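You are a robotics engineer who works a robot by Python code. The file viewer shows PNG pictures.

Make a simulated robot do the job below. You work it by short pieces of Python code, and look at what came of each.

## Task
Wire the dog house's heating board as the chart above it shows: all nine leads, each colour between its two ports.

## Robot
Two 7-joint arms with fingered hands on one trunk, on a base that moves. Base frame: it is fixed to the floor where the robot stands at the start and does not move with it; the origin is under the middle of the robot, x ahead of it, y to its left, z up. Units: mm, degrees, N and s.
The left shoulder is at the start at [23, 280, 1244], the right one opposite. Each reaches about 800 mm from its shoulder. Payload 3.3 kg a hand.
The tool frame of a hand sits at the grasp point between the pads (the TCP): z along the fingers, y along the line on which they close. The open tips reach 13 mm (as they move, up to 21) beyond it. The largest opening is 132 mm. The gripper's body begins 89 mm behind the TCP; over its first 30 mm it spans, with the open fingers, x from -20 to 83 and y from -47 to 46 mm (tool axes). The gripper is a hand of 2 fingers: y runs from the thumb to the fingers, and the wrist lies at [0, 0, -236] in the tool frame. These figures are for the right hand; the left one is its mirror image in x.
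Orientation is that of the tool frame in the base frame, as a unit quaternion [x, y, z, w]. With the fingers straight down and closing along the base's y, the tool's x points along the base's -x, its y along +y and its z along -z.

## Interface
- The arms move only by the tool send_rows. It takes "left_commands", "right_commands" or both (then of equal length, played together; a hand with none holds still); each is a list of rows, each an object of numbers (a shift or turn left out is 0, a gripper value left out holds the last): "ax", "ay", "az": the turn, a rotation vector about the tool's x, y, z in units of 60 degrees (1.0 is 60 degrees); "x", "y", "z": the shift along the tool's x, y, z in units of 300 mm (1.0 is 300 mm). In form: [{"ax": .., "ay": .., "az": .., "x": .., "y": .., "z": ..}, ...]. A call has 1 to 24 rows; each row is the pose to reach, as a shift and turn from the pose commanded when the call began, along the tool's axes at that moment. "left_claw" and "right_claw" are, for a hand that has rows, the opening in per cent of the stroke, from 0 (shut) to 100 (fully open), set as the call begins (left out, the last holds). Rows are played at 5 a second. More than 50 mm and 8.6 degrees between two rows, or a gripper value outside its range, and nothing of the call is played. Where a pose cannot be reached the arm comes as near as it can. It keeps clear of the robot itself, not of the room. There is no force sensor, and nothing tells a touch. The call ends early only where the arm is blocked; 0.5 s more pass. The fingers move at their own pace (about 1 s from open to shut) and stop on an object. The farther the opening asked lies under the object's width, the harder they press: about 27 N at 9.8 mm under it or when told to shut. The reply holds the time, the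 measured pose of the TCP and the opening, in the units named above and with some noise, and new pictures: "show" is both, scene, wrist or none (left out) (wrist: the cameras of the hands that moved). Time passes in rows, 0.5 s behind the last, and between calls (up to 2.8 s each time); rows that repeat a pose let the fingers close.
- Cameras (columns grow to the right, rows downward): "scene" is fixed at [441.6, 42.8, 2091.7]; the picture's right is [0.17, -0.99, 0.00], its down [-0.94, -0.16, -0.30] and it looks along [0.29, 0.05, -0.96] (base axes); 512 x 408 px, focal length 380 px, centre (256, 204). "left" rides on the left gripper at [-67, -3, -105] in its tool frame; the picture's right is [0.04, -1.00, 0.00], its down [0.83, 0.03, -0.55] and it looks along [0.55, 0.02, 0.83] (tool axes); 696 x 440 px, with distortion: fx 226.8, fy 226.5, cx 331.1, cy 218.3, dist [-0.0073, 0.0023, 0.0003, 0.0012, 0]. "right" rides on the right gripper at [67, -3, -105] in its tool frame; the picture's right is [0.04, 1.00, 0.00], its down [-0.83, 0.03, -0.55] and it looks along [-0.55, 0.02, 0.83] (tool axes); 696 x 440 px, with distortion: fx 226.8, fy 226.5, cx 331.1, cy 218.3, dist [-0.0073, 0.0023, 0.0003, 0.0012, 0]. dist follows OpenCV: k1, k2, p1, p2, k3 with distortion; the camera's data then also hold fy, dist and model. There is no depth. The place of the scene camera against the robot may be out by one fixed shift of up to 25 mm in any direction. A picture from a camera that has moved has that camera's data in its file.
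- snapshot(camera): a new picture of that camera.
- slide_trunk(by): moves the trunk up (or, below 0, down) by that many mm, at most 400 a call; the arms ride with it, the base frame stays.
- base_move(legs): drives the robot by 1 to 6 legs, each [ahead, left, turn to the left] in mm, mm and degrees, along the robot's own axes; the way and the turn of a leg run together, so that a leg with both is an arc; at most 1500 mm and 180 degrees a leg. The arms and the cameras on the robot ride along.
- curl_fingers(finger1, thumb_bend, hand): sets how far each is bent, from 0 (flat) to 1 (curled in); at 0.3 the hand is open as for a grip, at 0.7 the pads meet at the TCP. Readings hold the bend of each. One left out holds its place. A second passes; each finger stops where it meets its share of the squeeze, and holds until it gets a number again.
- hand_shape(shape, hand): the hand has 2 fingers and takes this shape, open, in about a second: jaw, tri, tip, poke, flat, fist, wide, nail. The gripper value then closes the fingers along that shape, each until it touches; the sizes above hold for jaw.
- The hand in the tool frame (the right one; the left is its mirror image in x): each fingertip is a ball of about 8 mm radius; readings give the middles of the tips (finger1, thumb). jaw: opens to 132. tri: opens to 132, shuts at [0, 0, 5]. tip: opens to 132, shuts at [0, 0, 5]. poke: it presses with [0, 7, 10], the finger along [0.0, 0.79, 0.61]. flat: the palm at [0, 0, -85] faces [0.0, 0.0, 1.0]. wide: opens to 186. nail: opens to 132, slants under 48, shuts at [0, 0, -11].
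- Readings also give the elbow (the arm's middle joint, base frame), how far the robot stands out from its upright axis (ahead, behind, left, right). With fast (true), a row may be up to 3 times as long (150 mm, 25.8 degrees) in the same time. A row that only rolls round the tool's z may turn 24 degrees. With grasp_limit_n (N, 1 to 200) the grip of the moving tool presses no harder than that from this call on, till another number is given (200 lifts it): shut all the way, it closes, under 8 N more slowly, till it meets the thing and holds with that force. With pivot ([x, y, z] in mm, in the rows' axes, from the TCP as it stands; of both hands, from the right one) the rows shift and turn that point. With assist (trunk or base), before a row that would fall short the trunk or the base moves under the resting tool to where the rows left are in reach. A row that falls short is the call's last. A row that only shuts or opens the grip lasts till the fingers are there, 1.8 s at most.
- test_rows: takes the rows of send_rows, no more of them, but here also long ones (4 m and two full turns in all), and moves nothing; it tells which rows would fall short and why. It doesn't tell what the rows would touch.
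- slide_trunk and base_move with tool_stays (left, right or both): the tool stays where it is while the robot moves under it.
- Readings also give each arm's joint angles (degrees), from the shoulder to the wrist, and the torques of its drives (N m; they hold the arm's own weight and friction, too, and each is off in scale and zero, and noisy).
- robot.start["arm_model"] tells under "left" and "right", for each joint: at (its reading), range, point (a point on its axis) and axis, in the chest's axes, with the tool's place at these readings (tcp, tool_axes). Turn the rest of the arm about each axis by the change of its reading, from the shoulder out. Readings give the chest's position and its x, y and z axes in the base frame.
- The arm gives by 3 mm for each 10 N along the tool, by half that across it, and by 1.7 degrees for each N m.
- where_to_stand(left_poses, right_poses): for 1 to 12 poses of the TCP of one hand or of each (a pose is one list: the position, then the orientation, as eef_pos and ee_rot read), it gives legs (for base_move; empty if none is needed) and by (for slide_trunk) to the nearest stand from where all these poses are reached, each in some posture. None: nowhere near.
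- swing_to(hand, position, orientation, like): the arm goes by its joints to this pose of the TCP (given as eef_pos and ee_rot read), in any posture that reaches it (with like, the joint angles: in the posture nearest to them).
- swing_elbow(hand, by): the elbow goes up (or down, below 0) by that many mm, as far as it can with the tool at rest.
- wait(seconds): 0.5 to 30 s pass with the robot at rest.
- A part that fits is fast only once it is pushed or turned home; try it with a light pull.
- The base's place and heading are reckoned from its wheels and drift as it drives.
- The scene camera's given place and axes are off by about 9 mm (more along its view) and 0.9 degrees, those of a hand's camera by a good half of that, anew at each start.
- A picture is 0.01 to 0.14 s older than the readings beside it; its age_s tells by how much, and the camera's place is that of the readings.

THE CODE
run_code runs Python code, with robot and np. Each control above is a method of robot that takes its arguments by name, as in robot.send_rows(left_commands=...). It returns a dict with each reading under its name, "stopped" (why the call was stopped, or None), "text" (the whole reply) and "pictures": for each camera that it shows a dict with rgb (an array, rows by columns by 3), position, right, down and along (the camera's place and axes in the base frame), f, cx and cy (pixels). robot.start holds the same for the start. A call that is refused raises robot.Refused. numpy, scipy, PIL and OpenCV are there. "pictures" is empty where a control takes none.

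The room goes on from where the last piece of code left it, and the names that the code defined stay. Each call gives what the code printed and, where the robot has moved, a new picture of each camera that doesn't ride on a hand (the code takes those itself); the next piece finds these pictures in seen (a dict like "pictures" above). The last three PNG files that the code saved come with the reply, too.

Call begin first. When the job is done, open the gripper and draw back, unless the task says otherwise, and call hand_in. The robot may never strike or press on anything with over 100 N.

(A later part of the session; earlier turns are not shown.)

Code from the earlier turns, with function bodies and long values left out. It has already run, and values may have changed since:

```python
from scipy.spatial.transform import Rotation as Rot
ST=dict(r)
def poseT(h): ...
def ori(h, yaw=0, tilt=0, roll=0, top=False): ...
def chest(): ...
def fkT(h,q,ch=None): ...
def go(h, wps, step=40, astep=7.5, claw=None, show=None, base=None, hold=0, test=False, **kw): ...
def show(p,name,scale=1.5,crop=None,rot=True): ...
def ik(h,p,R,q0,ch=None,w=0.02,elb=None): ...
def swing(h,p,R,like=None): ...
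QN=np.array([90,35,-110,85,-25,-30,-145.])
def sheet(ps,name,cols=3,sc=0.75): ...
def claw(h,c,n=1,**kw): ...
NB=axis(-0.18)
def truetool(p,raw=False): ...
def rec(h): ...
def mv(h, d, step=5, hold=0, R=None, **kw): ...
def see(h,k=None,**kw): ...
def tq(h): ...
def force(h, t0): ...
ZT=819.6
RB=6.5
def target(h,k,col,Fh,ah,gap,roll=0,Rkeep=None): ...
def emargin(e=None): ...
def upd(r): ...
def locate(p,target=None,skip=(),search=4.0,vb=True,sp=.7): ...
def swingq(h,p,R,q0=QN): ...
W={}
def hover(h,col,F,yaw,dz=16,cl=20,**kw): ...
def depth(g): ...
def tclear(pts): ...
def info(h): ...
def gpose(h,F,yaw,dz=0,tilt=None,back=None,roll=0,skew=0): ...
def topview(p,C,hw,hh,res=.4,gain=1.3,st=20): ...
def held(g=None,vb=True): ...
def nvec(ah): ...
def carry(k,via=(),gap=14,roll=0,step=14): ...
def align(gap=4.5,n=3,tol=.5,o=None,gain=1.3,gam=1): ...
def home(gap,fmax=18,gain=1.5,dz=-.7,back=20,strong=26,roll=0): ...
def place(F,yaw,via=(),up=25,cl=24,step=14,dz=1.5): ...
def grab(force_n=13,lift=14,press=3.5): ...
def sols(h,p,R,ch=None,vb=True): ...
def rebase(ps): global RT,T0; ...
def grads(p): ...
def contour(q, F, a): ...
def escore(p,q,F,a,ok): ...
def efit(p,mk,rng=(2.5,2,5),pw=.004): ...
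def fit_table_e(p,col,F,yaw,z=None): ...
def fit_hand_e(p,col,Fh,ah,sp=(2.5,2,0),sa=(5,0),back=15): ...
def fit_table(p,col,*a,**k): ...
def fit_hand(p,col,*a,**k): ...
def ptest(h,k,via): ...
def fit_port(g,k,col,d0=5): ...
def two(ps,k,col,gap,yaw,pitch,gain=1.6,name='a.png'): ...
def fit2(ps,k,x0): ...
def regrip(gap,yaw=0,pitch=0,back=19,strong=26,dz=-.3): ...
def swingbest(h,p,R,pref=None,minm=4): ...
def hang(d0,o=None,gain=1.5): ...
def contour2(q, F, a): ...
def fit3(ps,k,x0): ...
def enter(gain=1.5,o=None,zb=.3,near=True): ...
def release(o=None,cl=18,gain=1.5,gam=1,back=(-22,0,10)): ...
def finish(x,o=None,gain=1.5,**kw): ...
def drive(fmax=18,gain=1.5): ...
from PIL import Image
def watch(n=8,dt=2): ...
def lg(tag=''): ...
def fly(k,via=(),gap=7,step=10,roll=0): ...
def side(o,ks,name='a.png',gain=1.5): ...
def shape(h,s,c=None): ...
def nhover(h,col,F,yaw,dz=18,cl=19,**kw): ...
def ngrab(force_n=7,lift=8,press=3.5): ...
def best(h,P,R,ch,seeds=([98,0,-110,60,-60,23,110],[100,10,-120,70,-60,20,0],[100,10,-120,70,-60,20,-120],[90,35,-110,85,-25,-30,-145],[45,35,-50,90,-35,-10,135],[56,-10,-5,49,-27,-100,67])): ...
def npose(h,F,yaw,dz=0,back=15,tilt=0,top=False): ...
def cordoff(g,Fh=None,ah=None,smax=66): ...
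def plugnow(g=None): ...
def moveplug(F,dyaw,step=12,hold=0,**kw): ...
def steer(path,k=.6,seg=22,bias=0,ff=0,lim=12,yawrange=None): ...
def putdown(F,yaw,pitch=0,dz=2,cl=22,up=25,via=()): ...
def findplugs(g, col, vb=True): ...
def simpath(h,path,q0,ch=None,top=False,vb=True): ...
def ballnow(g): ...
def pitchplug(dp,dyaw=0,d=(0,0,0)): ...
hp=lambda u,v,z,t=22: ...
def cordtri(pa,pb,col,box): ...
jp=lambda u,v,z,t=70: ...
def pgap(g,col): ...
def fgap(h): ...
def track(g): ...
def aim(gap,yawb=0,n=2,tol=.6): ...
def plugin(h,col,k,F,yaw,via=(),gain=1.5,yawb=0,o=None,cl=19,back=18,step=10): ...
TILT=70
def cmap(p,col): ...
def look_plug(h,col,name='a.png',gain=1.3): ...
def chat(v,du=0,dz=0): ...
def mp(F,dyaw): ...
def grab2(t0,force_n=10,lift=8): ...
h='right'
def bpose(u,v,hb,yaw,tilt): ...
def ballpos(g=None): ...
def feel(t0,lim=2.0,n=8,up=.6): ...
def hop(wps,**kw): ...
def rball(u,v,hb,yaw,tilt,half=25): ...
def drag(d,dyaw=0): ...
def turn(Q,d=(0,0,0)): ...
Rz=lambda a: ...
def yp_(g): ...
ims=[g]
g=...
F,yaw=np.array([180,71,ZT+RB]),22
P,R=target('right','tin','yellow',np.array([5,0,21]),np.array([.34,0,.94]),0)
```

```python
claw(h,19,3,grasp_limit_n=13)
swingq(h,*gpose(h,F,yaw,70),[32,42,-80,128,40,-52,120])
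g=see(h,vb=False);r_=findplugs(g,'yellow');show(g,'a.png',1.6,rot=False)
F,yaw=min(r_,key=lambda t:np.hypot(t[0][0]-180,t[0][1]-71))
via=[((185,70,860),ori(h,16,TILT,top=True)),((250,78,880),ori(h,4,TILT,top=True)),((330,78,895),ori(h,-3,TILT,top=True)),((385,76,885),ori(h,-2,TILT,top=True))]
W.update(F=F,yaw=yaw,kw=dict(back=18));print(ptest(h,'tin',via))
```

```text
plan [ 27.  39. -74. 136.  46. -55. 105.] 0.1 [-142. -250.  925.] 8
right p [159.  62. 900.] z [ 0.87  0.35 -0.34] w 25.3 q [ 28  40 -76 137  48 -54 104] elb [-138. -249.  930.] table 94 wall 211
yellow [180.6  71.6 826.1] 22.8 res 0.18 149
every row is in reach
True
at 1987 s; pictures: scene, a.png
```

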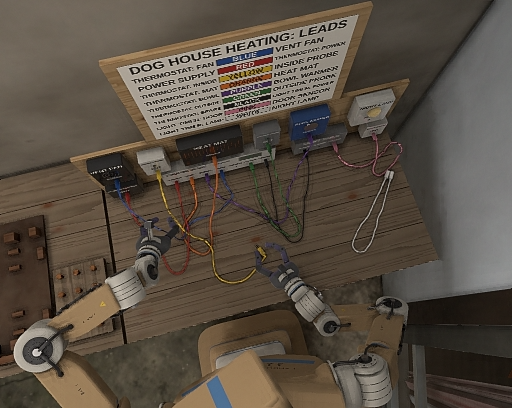

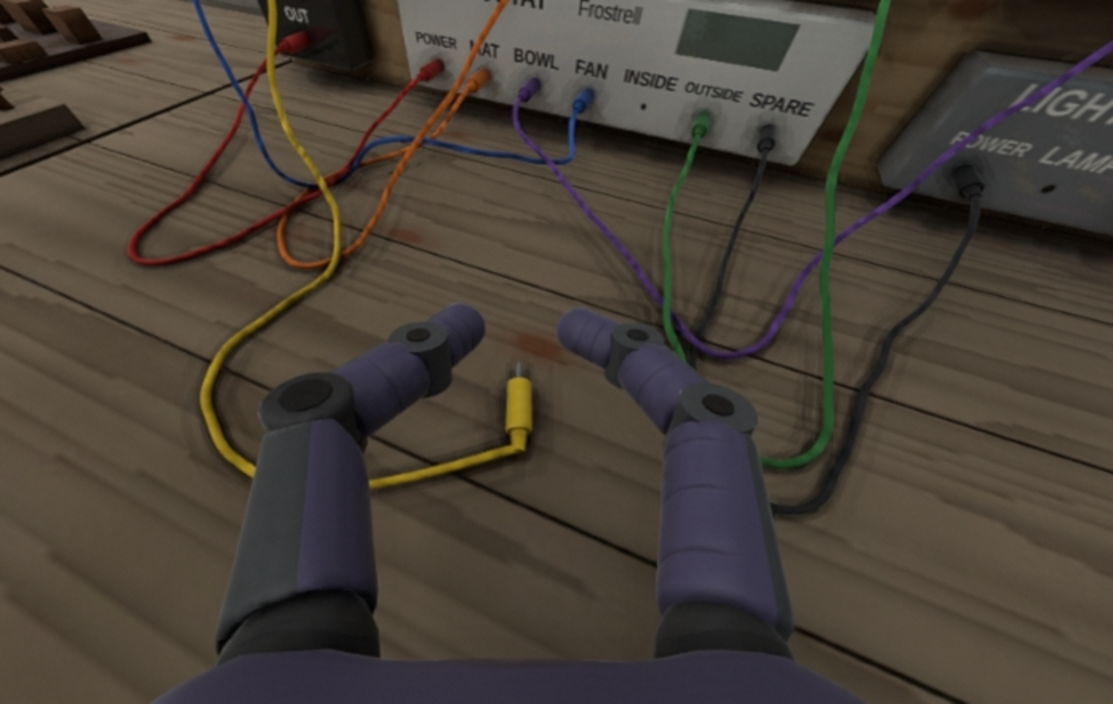

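```python
TILT=71
go(h,gpose(h,F,yaw,35,back=18),step=20,claw=19,hold=1,grasp_limit_n=13)
hover(h,'yellow',F,yaw,cl=19,back=18)
grab(force_n=10,lift=8,press=5);g0=pgap(W['g'],'yellow');print(g0)
```

```text
right p [159.  63. 846.] z [ 0.87  0.36 -0.33] w 25.3 q [ 27  41 -81 127  46 -43 112] elb [-150. -256.  925.] table 55 wall 200
plug [180.93  71.28 826.1 ] 22.9 res 0.15 n 0
plug [180.01  72.45 826.1 ] 22.9 res 0.14 n 0
touch 4 [ 0.5   0.74 -7.47] ball height 8.2 n 0 roll -0.2
held [ 3.99 -1.49 23.94] [ 0.32 -0.    0.95] w 4.5 ball 8.72 res 0.16 [ 2.44 -1.92 -8.36]
  held t=1995 w=2.8 [ 0.24  0.58 -1.01] [[-0.1, 11.0, 5.7], [0.1, -13.1, 5.4]]
15.424247741699219
at 1995 s; pictures: scene, a.png
```

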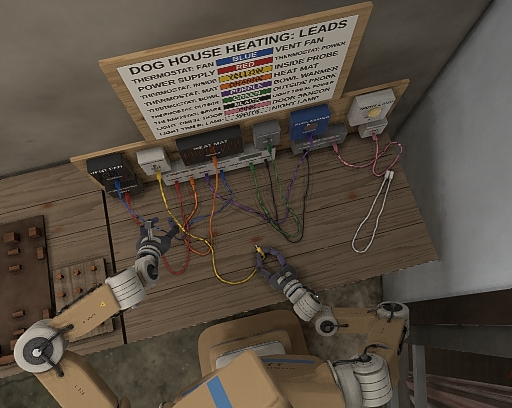

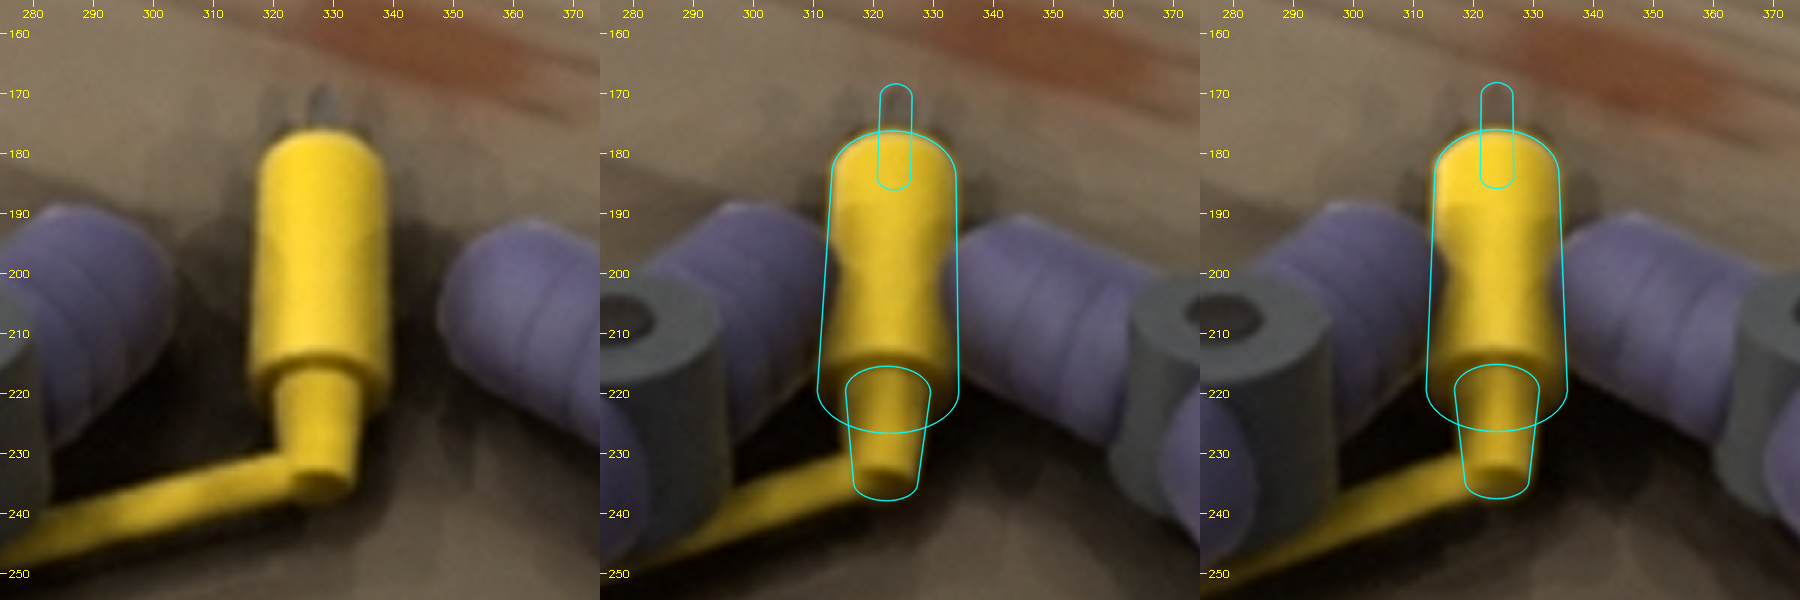

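```python
r=go(h,gpose(h,(200,66,0),12,4,back=18),base=truetool(W['g']),step=6,astep=3,hold=1);g=see(h,vb=False);print(track(g),pgap(g,'yellow'),cordoff(g))
r=go(h,gpose(h,(228,62,0),0,3,back=18),base=truetool(g),step=6,astep=3,hold=1);g=see(h,vb=False);print(track(g),pgap(g,'yellow'),cordoff(g),r.get('stopped'))
t0=tq(h);mv(h,[0,0,-2.5]);claw(h,15,3,grasp_limit_n=13)
W.update(F=np.array([228,62,ZT+RB]),yaw=0,kw=dict(back=18))
g=look_plug(h,'yellow','b.png');print(force(h,t0),ballpos(g),ST['right_width'])
```

```text
[ 0.21  0.23 -3.21] 15.83580493927002 58.693659542770895
[-0.37  0.05  0.22] 16.031845092773438 33.08330140677657 None
plug [229.13  65.42 826.1 ] 2.2 res 0.11 n 0
[-0.78 -0.01 -0.5 ] [208.94  62.55   8.28] 18.0
at 2001 s; pictures: scene, b.png
```

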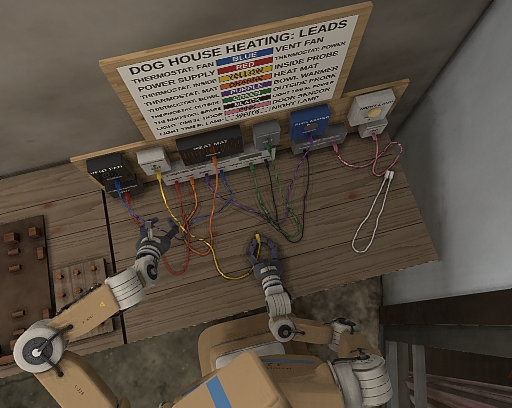

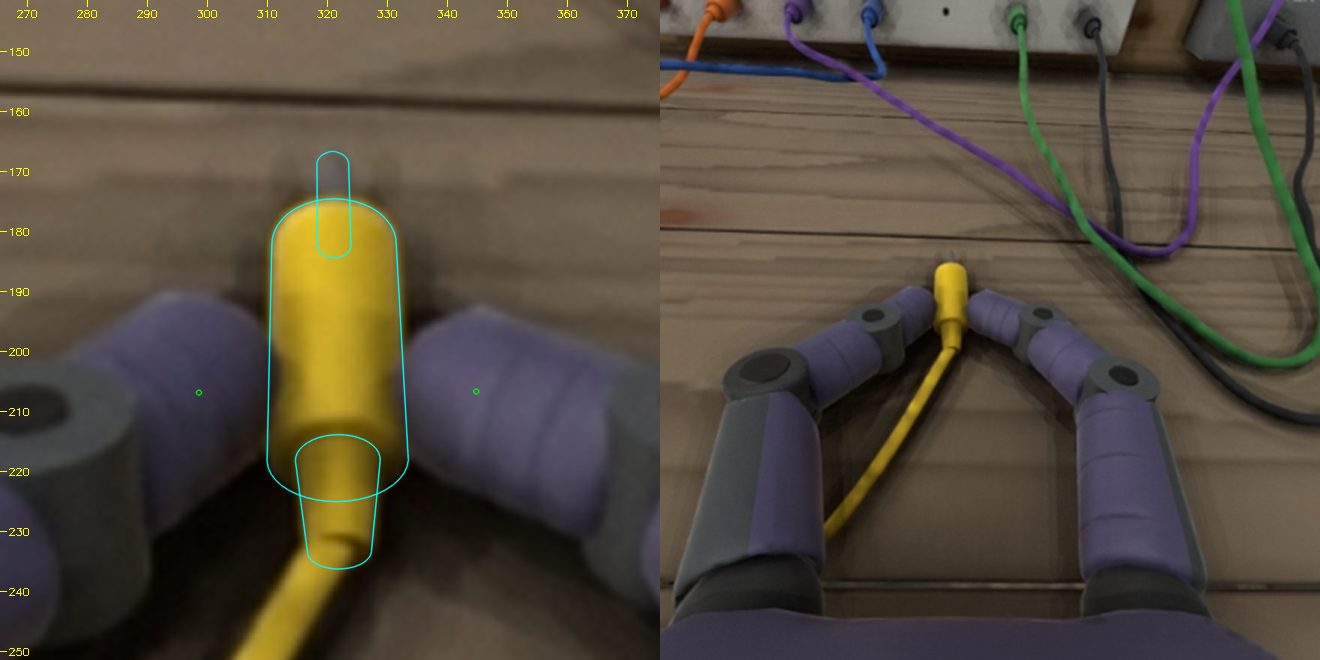

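```python
claw(h,19,4);g=look_plug(h,'yellow',None)
go(h,gpose(h,W['F'],W['yaw'],2.5,back=18),base=truetool(g),step=4,hold=1)
t0=tq(h)
for i in range(7):
    mv(h,[0,0,-1.3]);f=force(h,t0)
    if f[2]<-5:break
g=look_plug(h,'yellow',None);print(i,f,ballpos(g))
grab2(t0);g0=pgap(W['g'],'yellow');print(g0,cordoff(W['g']))
```

```text
plug [229.26  64.3  826.1 ] 2.7 res 0.12 n 0
plug [228.38  64.62 826.1 ] 3.0 res 0.12 n 0
3 [ 0.43  0.02 -5.97] [211.3   62.71   7.58]
held [ 3.42 -2.67 22.13] [ 0.32 -0.    0.95] w 7.4 ball 8.13 res 0.11 [ 0.31 -2.12 -6.65]
  held t=2008 w=6.4 [ 0.18  0.77 -3.43] [[-0.1, 10.8, 6.4], [0.0, -13.5, 5.0]]
16.432941436767578 35.04463899136567
at 2008 s; pictures: scene, a.png
```

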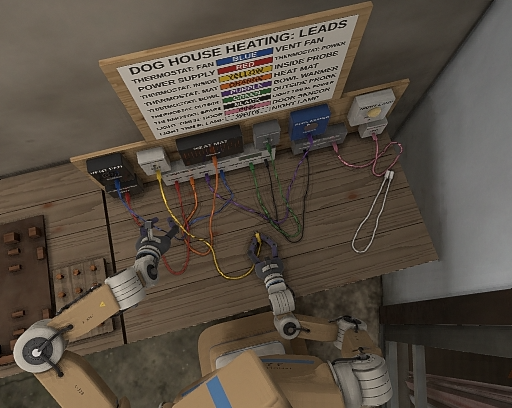

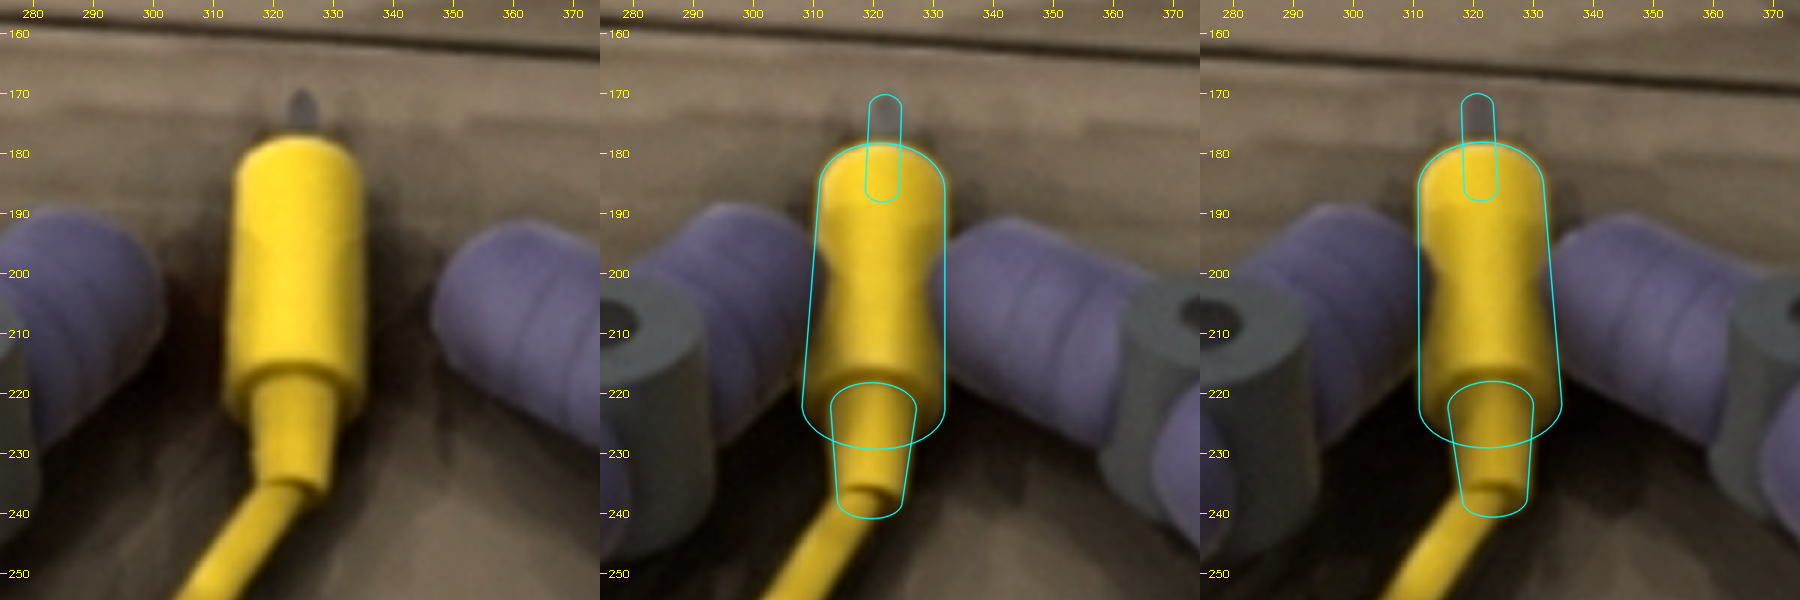

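```python
via=[((245,66,855),ori(h,-3,TILT,top=True)),((285,72,882),ori(h,-6,TILT,top=True)),((340,76,888),ori(h,-6,TILT,top=True)),((390,76,878),ori(h,-4,TILT,top=True))]
for wp in via:
    r=go(h,wp,step=9,astep=4);g=see(h,vb=False);print(track(g),'gap %.1f/%.1f'%(pgap(g,'yellow'),g0),'cord %.0f'%cordoff(g),ST['right_width'],g['n'])
    assert not r.get('stopped')
locate(g,search=9,sp=5);W['g']=g
if g['n']>8:rebase([g]);W['g']=see(h)
show(W['g'],'a.png',1.6,rot=False)
```

```text
[ 0.27  0.01 -0.05] gap 16.4/16.4 cord 11 6.5 7
[-0.48  0.11  3.82] gap 16.3/16.4 cord -15 9.0 17
[ 0.07 -0.02  0.04] gap 16.3/16.4 cord -5 9.0 22
[ 0.22 -0.07 -0.07] gap 16.2/16.4 cord 22 9.1 24
right loc [ 0.33 -0.3  -0.42] [ 0.06 -0.13 -0.07] n 24 rms 0.13 []
right loc [ 0.33 -0.3  -0.42] [ 0.06 -0.13 -0.07] n 24 rms 0.13 []
rebase 0.1391984674567381 [ 0.52 -1.06  0.  ]
right loc [ 0.03 -0.03 -0.37] [ 0.03 -0.05  0.03] n 24 rms 0.14 []
at 2016 s; pictures: scene, a.png
```

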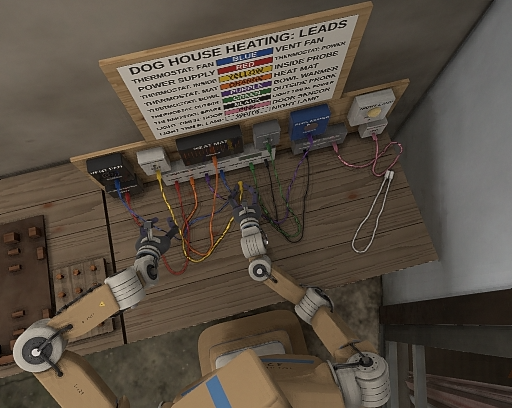

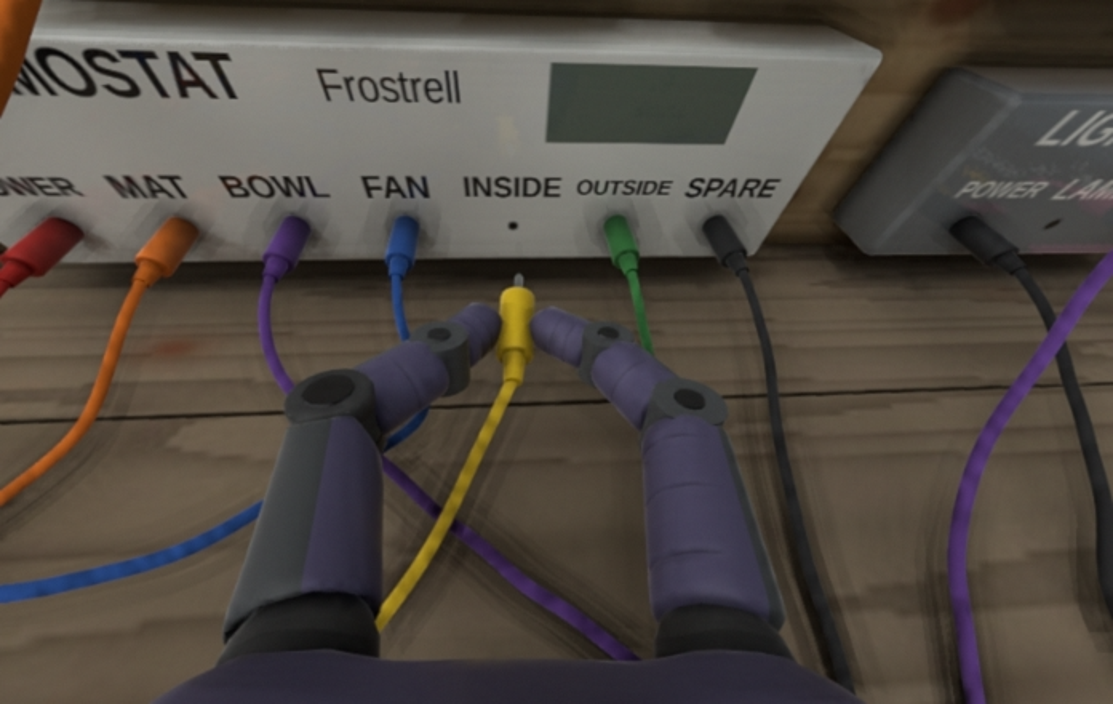

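```python
fly('tin',step=7);aim(6,0);print(pgap(W['g'],'yellow'),g0,cordoff(W['g']))
x=enter(1.2);print(x)
```

```text
right p [435.  77. 868.] z [ 0.95  0.   -0.32] w 8.9 q [ 45  -7 -38  55  25 -31 107] elb [-34. -36. 944.] table 63 wall 465
 arrived [-0.83  0.12 -0.27] gap px 16.0
 aim [-7.74  1.7  -0.28] [-0.04 -0.  ] 19
 aim [-5.96 -0.62 -0.06] [-0.25 -0.01] 19
 aim [-5.98 -0.67 -0.12] [-0.19 -0.02] 19
16.00775909423828 16.432941436767578 29.61493602518052
 near [-1.37 -0.86 -0.67]
 f [0.83 0.01 0.13] hand [2.1  0.57 1.26] plug [1.24 0.   1.54] slip -0.8 yaw 1.1 lost 0.4
 f [ 7.38  0.1  -1.38] hand [ 3.46 -0.59  1.12] plug [2.48 0.16 1.39] slip -1.0 yaw -1.3 lost 1.3
 f [ 8.49 -0.12 -1.6 ] hand [ 4.72 -0.36  0.43] plug [3.54 0.1  0.72] slip -1.2 yaw -1.2 lost 2.5
 f [ 5.89 -0.14 -1.09] hand [ 7.18 -0.47  0.41] plug [6.06 0.13 0.69] slip -1.1 yaw -1.6 lost 2.2
 f [10.55 -0.06 -1.42] hand [ 8.7  -0.45  0.46] plug [7.27 0.04 0.74] slip -1.4 yaw -1.5 lost 3.2
hang gap,yaw,pitch [ 6.31  0.53 -1.01  0.   -0.03] -2.91
[ 6.31  0.53 -1.01  0.   -0.03]
at 2025 s; pictures: scene, c.png, b.png
```

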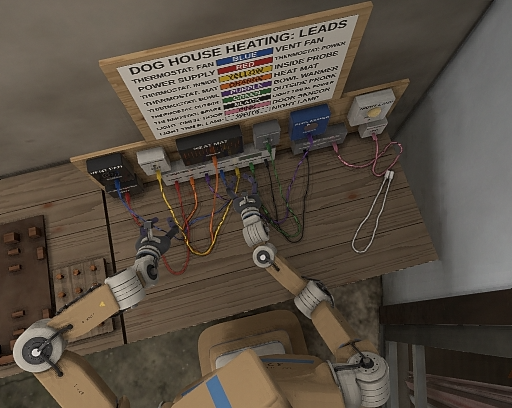

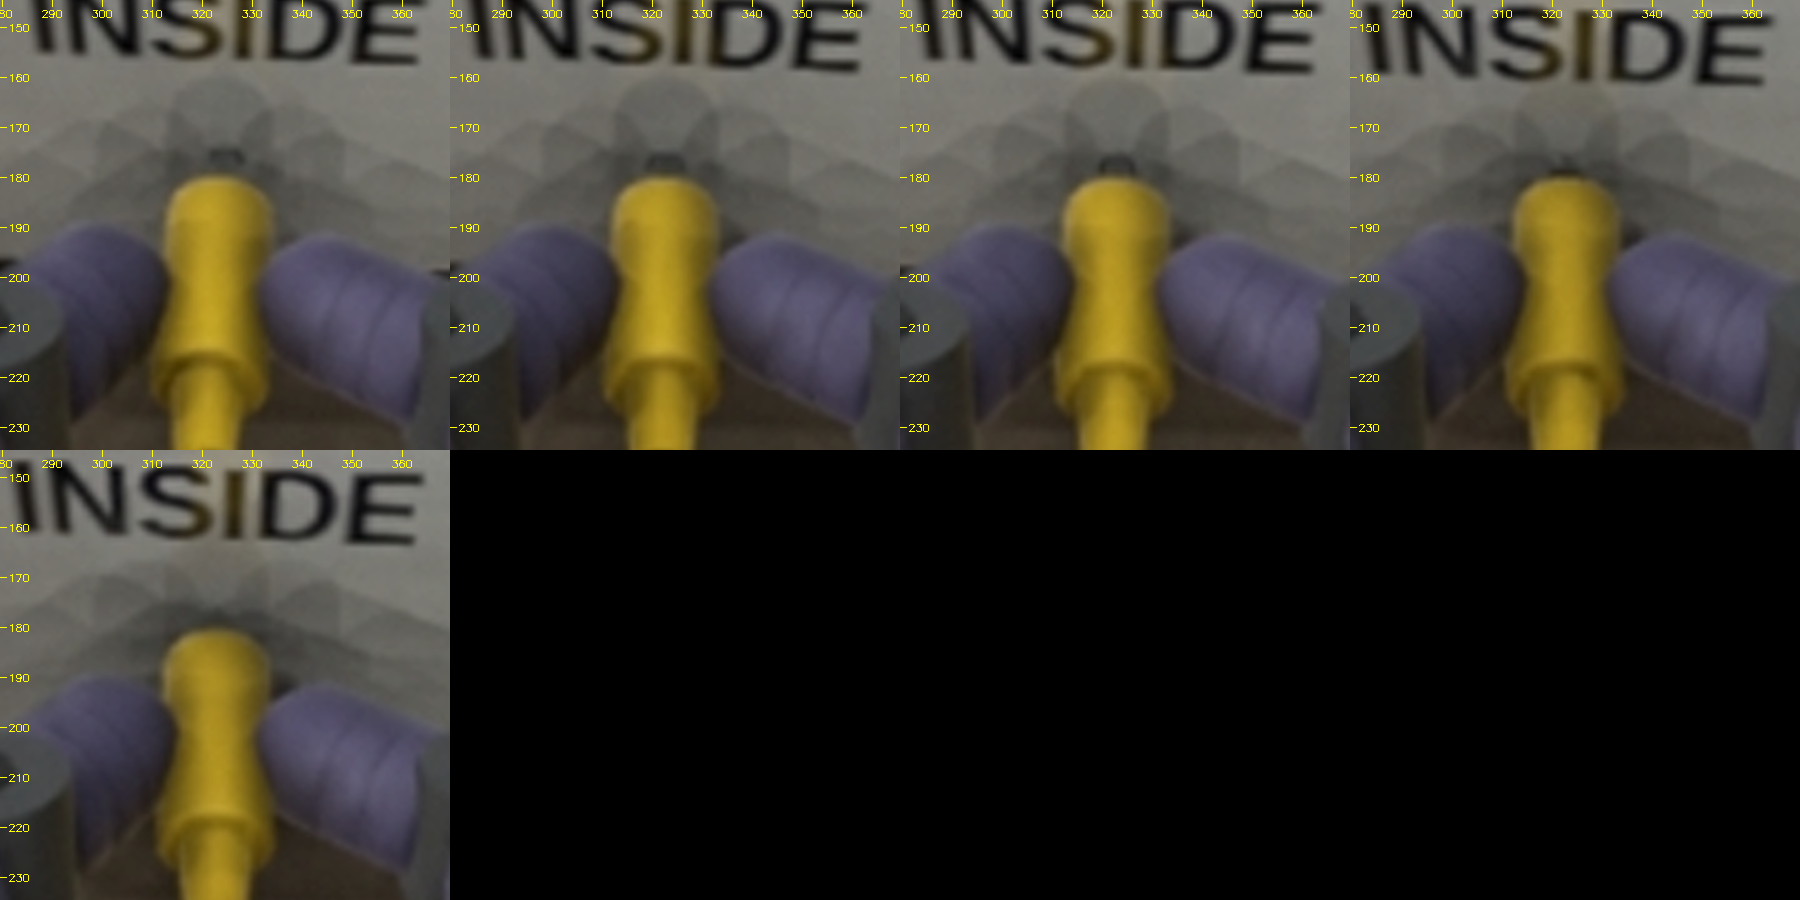

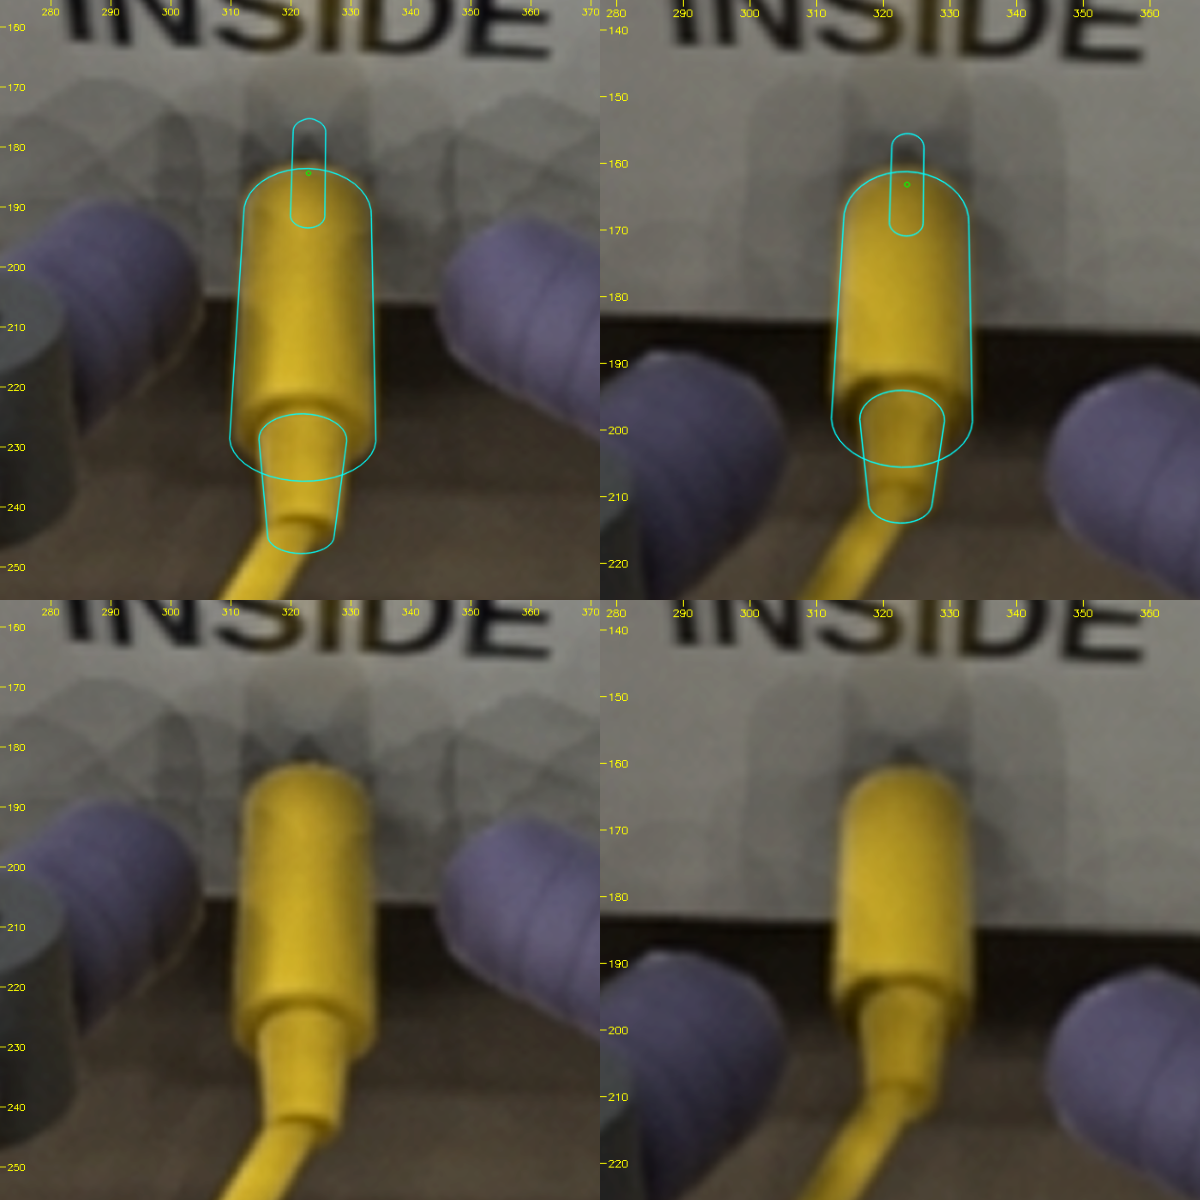

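```python
mv(h,[-65,0,25],step=15)
r=upd(robot.base_move(legs=[[55,0,0]]));print(r['stopped'],chest()[0])
g=rec(h);rebase([g]);W['g']=see(h);info(h)
p,R=poseT(h);go(h,(np.array([418,75,878.]),R),step=10,hold=1);W['g']=see(h)
ok=finish(x,None,1.3,back=20,tilt=66);print(ok)
```

```text
None [-196.15  197.24 1142.4 ]
right loc [0.02 0.24 0.88] [-0.01  0.08  0.02] n 22 rms 0.08 []
rebase -0.06679645089406511 [-0.07  0.63  0.  ]
right loc [-0.04  0.01  0.83] [ 0.01  0.04 -0.02] n 22 rms 0.08 []
right p [418.  75. 894.] z [ 0.95  0.   -0.32] w 21.3 q [ 35   0 -46  85  40 -47  97] elb [-15. -67. 908.] table 32 wall 441
right loc [-0.32 -0.3  -0.42] [-0.01  0.01 -0.02] n 21 rms 0.09 []
regrip off [-0.04 -0.61 -0.19] 17
closed [-2.28 -0.57  0.83] 8.5
 f [ 6.65 -0.48  0.42] hand [-5.7   0.    0.08] plug gap 6.2 slip -0.5
 f [11.53 -0.2   1.44] hand [-4.76  0.25 -0.07] plug gap 5.7 slip -0.9
 f [13.29 -0.11  1.26] hand [-2.86  0.62 -0.41] plug gap 3.9 slip -1.1
 f [ 8.7  -0.82  4.61] hand [0.83 0.79 0.07] plug gap 0.6 slip -1.4
 f [17.02 -1.31  3.54] hand [ 1.28  0.72 -0.01] plug gap 0.4 slip -1.7
 f [20.87 -1.68  3.68] hand [ 1.65  0.7  -0.28] plug gap 0.3 slip -1.9
unloaded 9.0 [ 3.44 -2.71  7.  ]
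hang gap,yaw,pitch [ 0.74  0.47 -2.33  0.05 -0.04] -2.81
True
at 2040 s; pictures: scene, a.png, b.png
```

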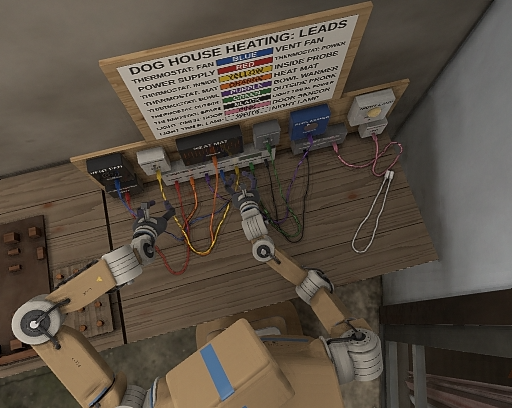

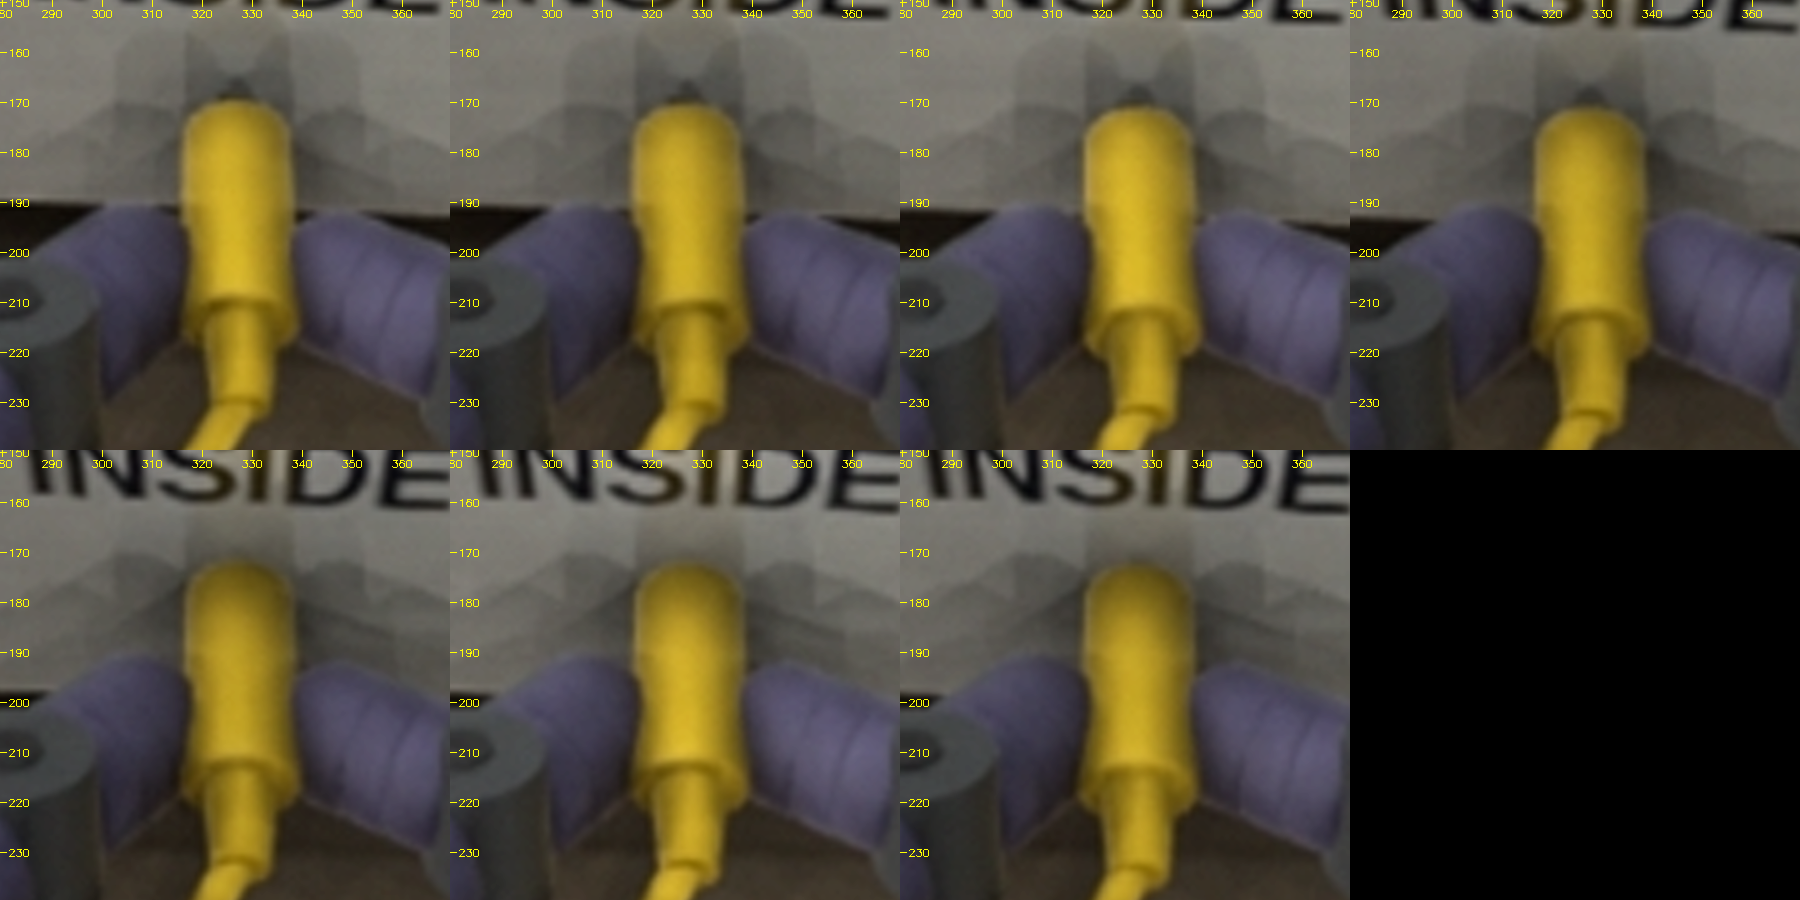

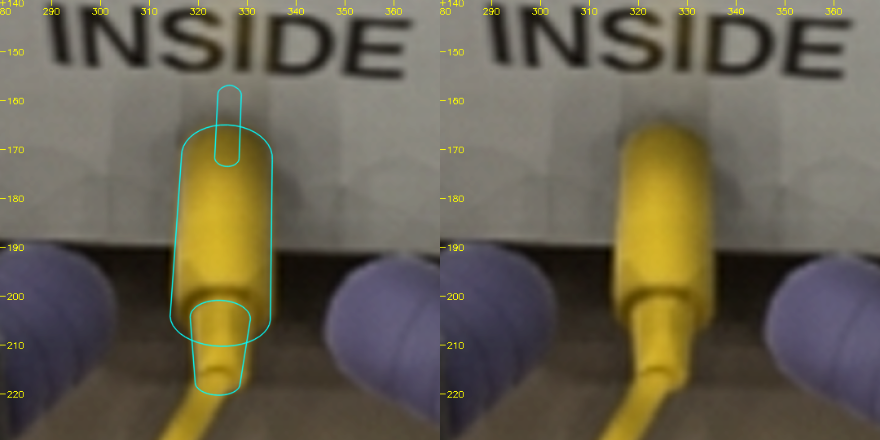

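```python
mv(h,[-35,0,45],step=15);mv(h,[-70,0,70],step=20);info(h)
swingq(h,(290,-330,965),ori(h,-20,15,top=True),[125,50,-125,85,-65,10,-150])
g=see(h,vb=False);show(g,'a.png',2,rot=False)
Image.fromarray(topview(g,(260,-340),170,220,res=.4,st=20)).save('b.png');print(chest()[0])
```

```text
right p [328.  75. 991.] z [ 0.91  0.01 -0.41] w 25.9 q [  80   17 -104  112   79  -97  114] elb [  89. -150. 1075.] table 159 wall 399
plan [ 125.   42. -133.   59.  -72.   22. -146.] 0.1 [  11. -272. 1249.] 12
STOPPED: stopped (right hand): the arm was blocked; the commanded pose is now the measured one
right p [ 489.    0. 1049.] z [ 0.94  0.26 -0.23] w 26.0 q [ 107   31 -119   84   -4  -30  -36] elb [  64. -221. 1193.] table 237 wall 318
[-195.8   195.07 1142.2 ]
at 2046 s; pictures: scene, a.png, b.png
```

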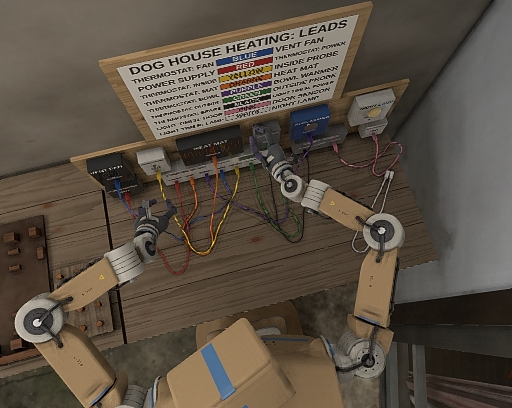

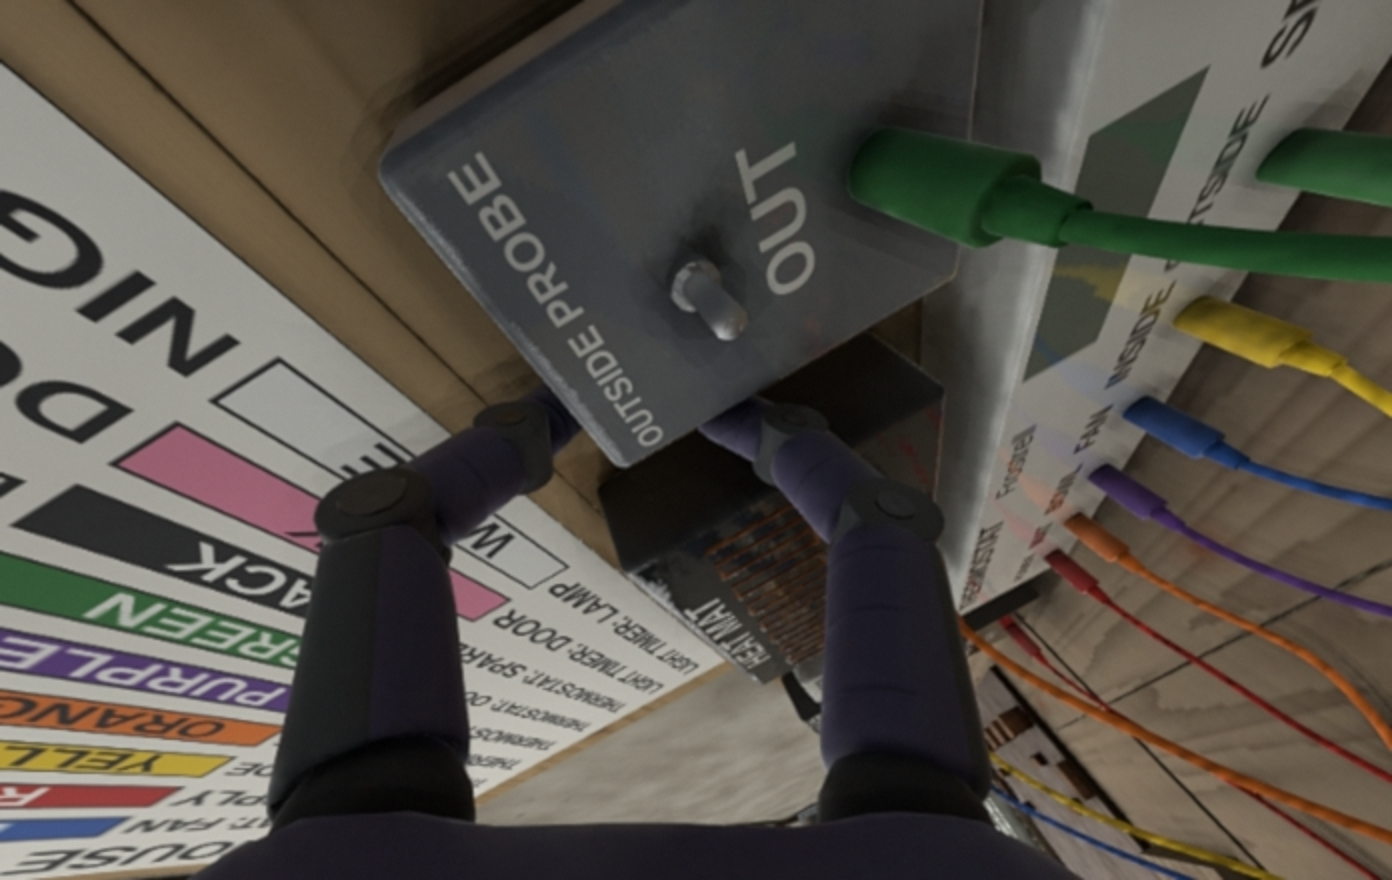

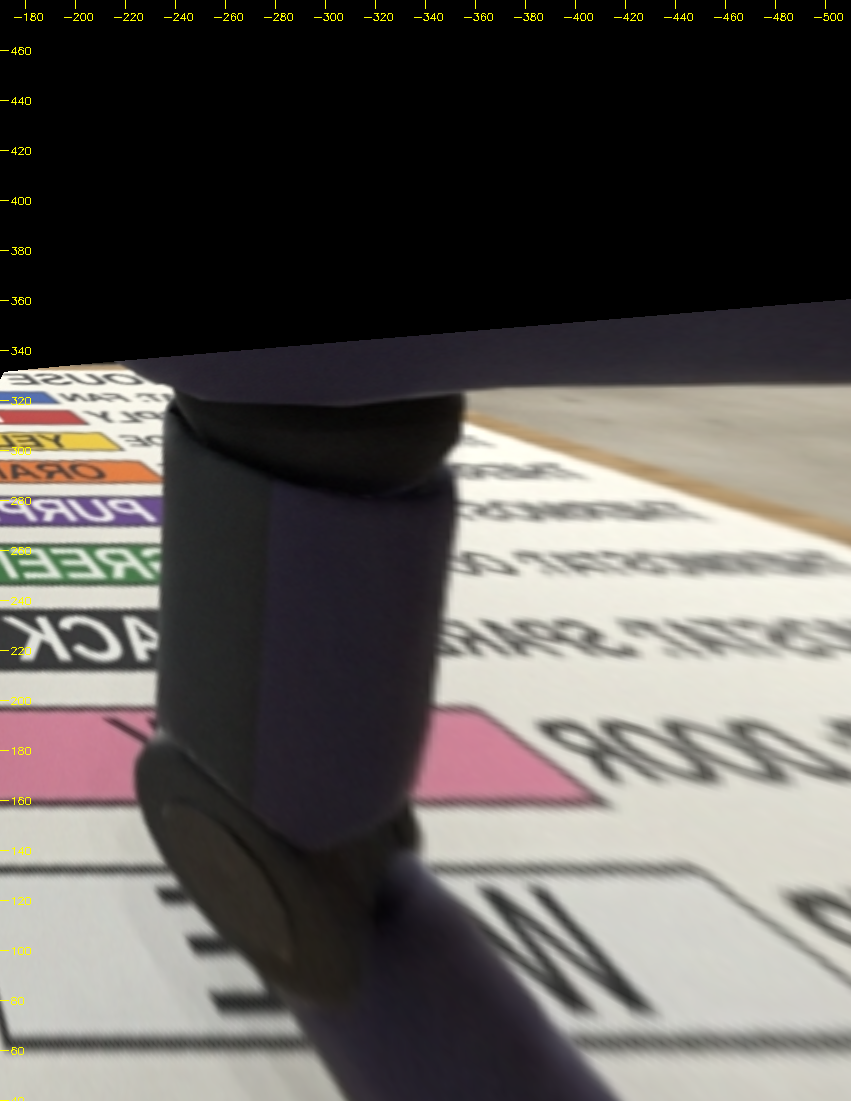

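```python
t1=tq(h);p,R=poseT(h);print(g['tips'])
r=mv(h,-R[:,2]*12+np.array([0,4,3]),step=3,hold=1);print(r['stopped'],'force released',force(h,t1))
r=mv(h,-R[:,2]*110+np.array([0,10,10]),step=12,hold=1);print(r['stopped']);info(h)
g=see(h);show(g,'a.png',2,rot=False)
```

```text
[[ 486.54    9.48 1031.44]
 [ 503.01   -9.05 1069.28]]
None force released [0.8  0.82 1.49]
None
right p [ 370.  -12. 1091.] z [ 0.94  0.26 -0.23] w 23.4 q [ 118   48 -116  119  -18  -45  -29] elb [   6. -289. 1225.] table 280 wall 227
right loc [ 0.45 -0.21 -0.87] [-0.05 -0.1   0.05] n 10 rms 0.10 []
at 2051 s; pictures: scene, a.png
```

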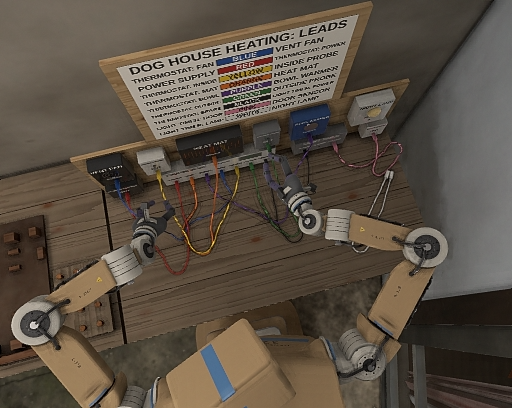

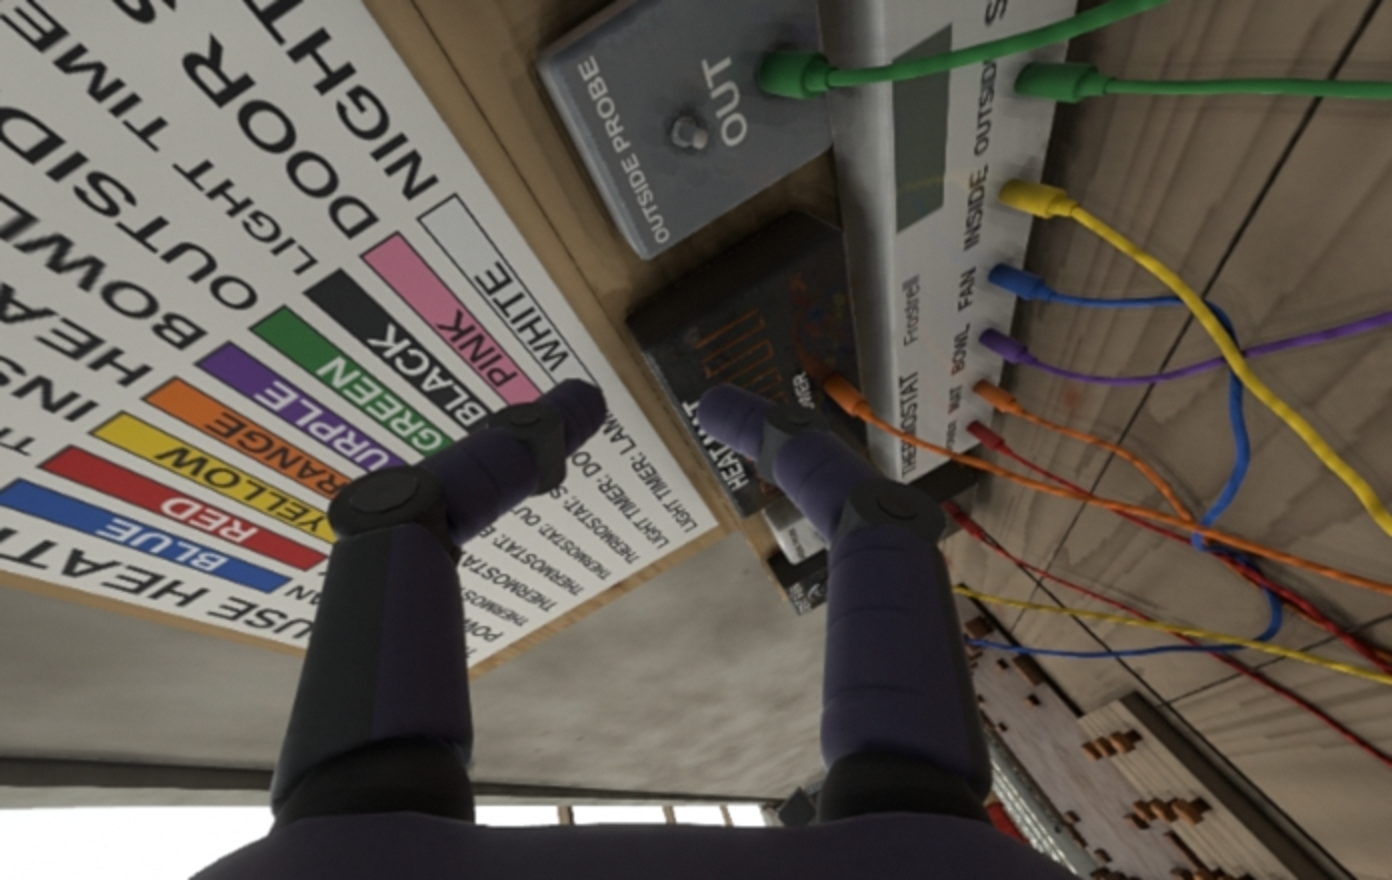

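```python
def swingcheck(h,q):
    q0=np.array(ST[h+'_joint angles']);U=[];Zs=[];Wm=[];Tc=[]
    for t in np.linspace(0,1,25):
        p,R,pts=fkT(h,q0+t*(q-q0));cam_=p+R@np.array([67 if h=='right' else -67,0,-105])
        X=np.array([p+13*R[:,2],p+45*R[:,1]-50*R[:,2],p-45*R[:,1]-50*R[:,2],cam_]);U.append(X[:,0].max());Zs.append(X[:,2].min())
        Wm.append(min([emargin(pts[3])]+[emargin(x)+30 for x in X]));Tc.append(tclear(pts))
    return max(U),min(Zs),min(Wm),min(Tc),max(U[0],U[-1])
def swingq(h,p,R,q0=QN):
    q,e,pts,m=ik(h,np.array(p,float),R,np.array(q0,float),w=0.03);c=swingcheck(h,q);print('plan',q.round(0),round(e,1),pts[3].round(0),round(m),'path maxu,minz,wall,table',np.round(c))
    assert e<3
    assert c[0]<max(395,c[4]+5) and c[1]>860 and c[3]>15,'path unsafe'
    if h=='right':assert c[2]>35
    return swing(h,np.array(p,float),R,q)
wps=[((290,-90,1070),ori(h,0,50,top=True)),((290,-330,965),ori(h,-20,15,top=True))]
print(go(h,wps,test=True)['text'].split('\n')[0])
q,e,pts,m=ik(h,*wps[-1],np.array([125,42,-133,59,-72,22,-146.]),w=.03);print(swingcheck(h,q))
```

```text
every row is in reach
(np.float64(415.0436126006236), np.float64(947.8291268852022), np.float64(226.9982046854825), np.float64(276.8173912702664), np.float64(379.8206275422586))
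at 2051 s; pictures: scene
```

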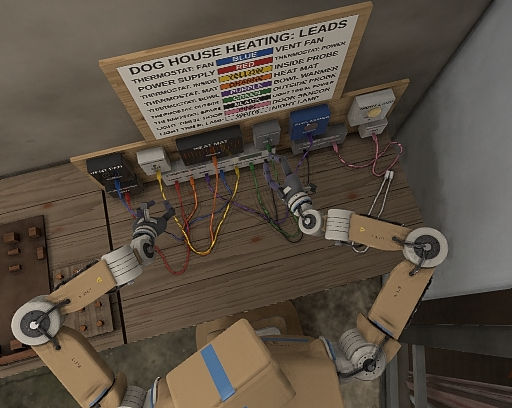

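```python
go(h,wps,step=20,astep=6,claw=40,hold=1);info(h)
g=see(h,vb=False);show(g,'a.png',2,rot=False)
Image.fromarray(topview(g,(260,-340),170,220,res=.4,st=20)).save('b.png')
```

```text
right p [ 291. -332.  964.] z [ 0.24 -0.09 -0.97] w 51.8 q [ 126   43 -134   60  -71   23 -146] elb [   6. -272. 1256.] table 320 wall 245
at 2059 s; pictures: scene, a.png, b.png
```

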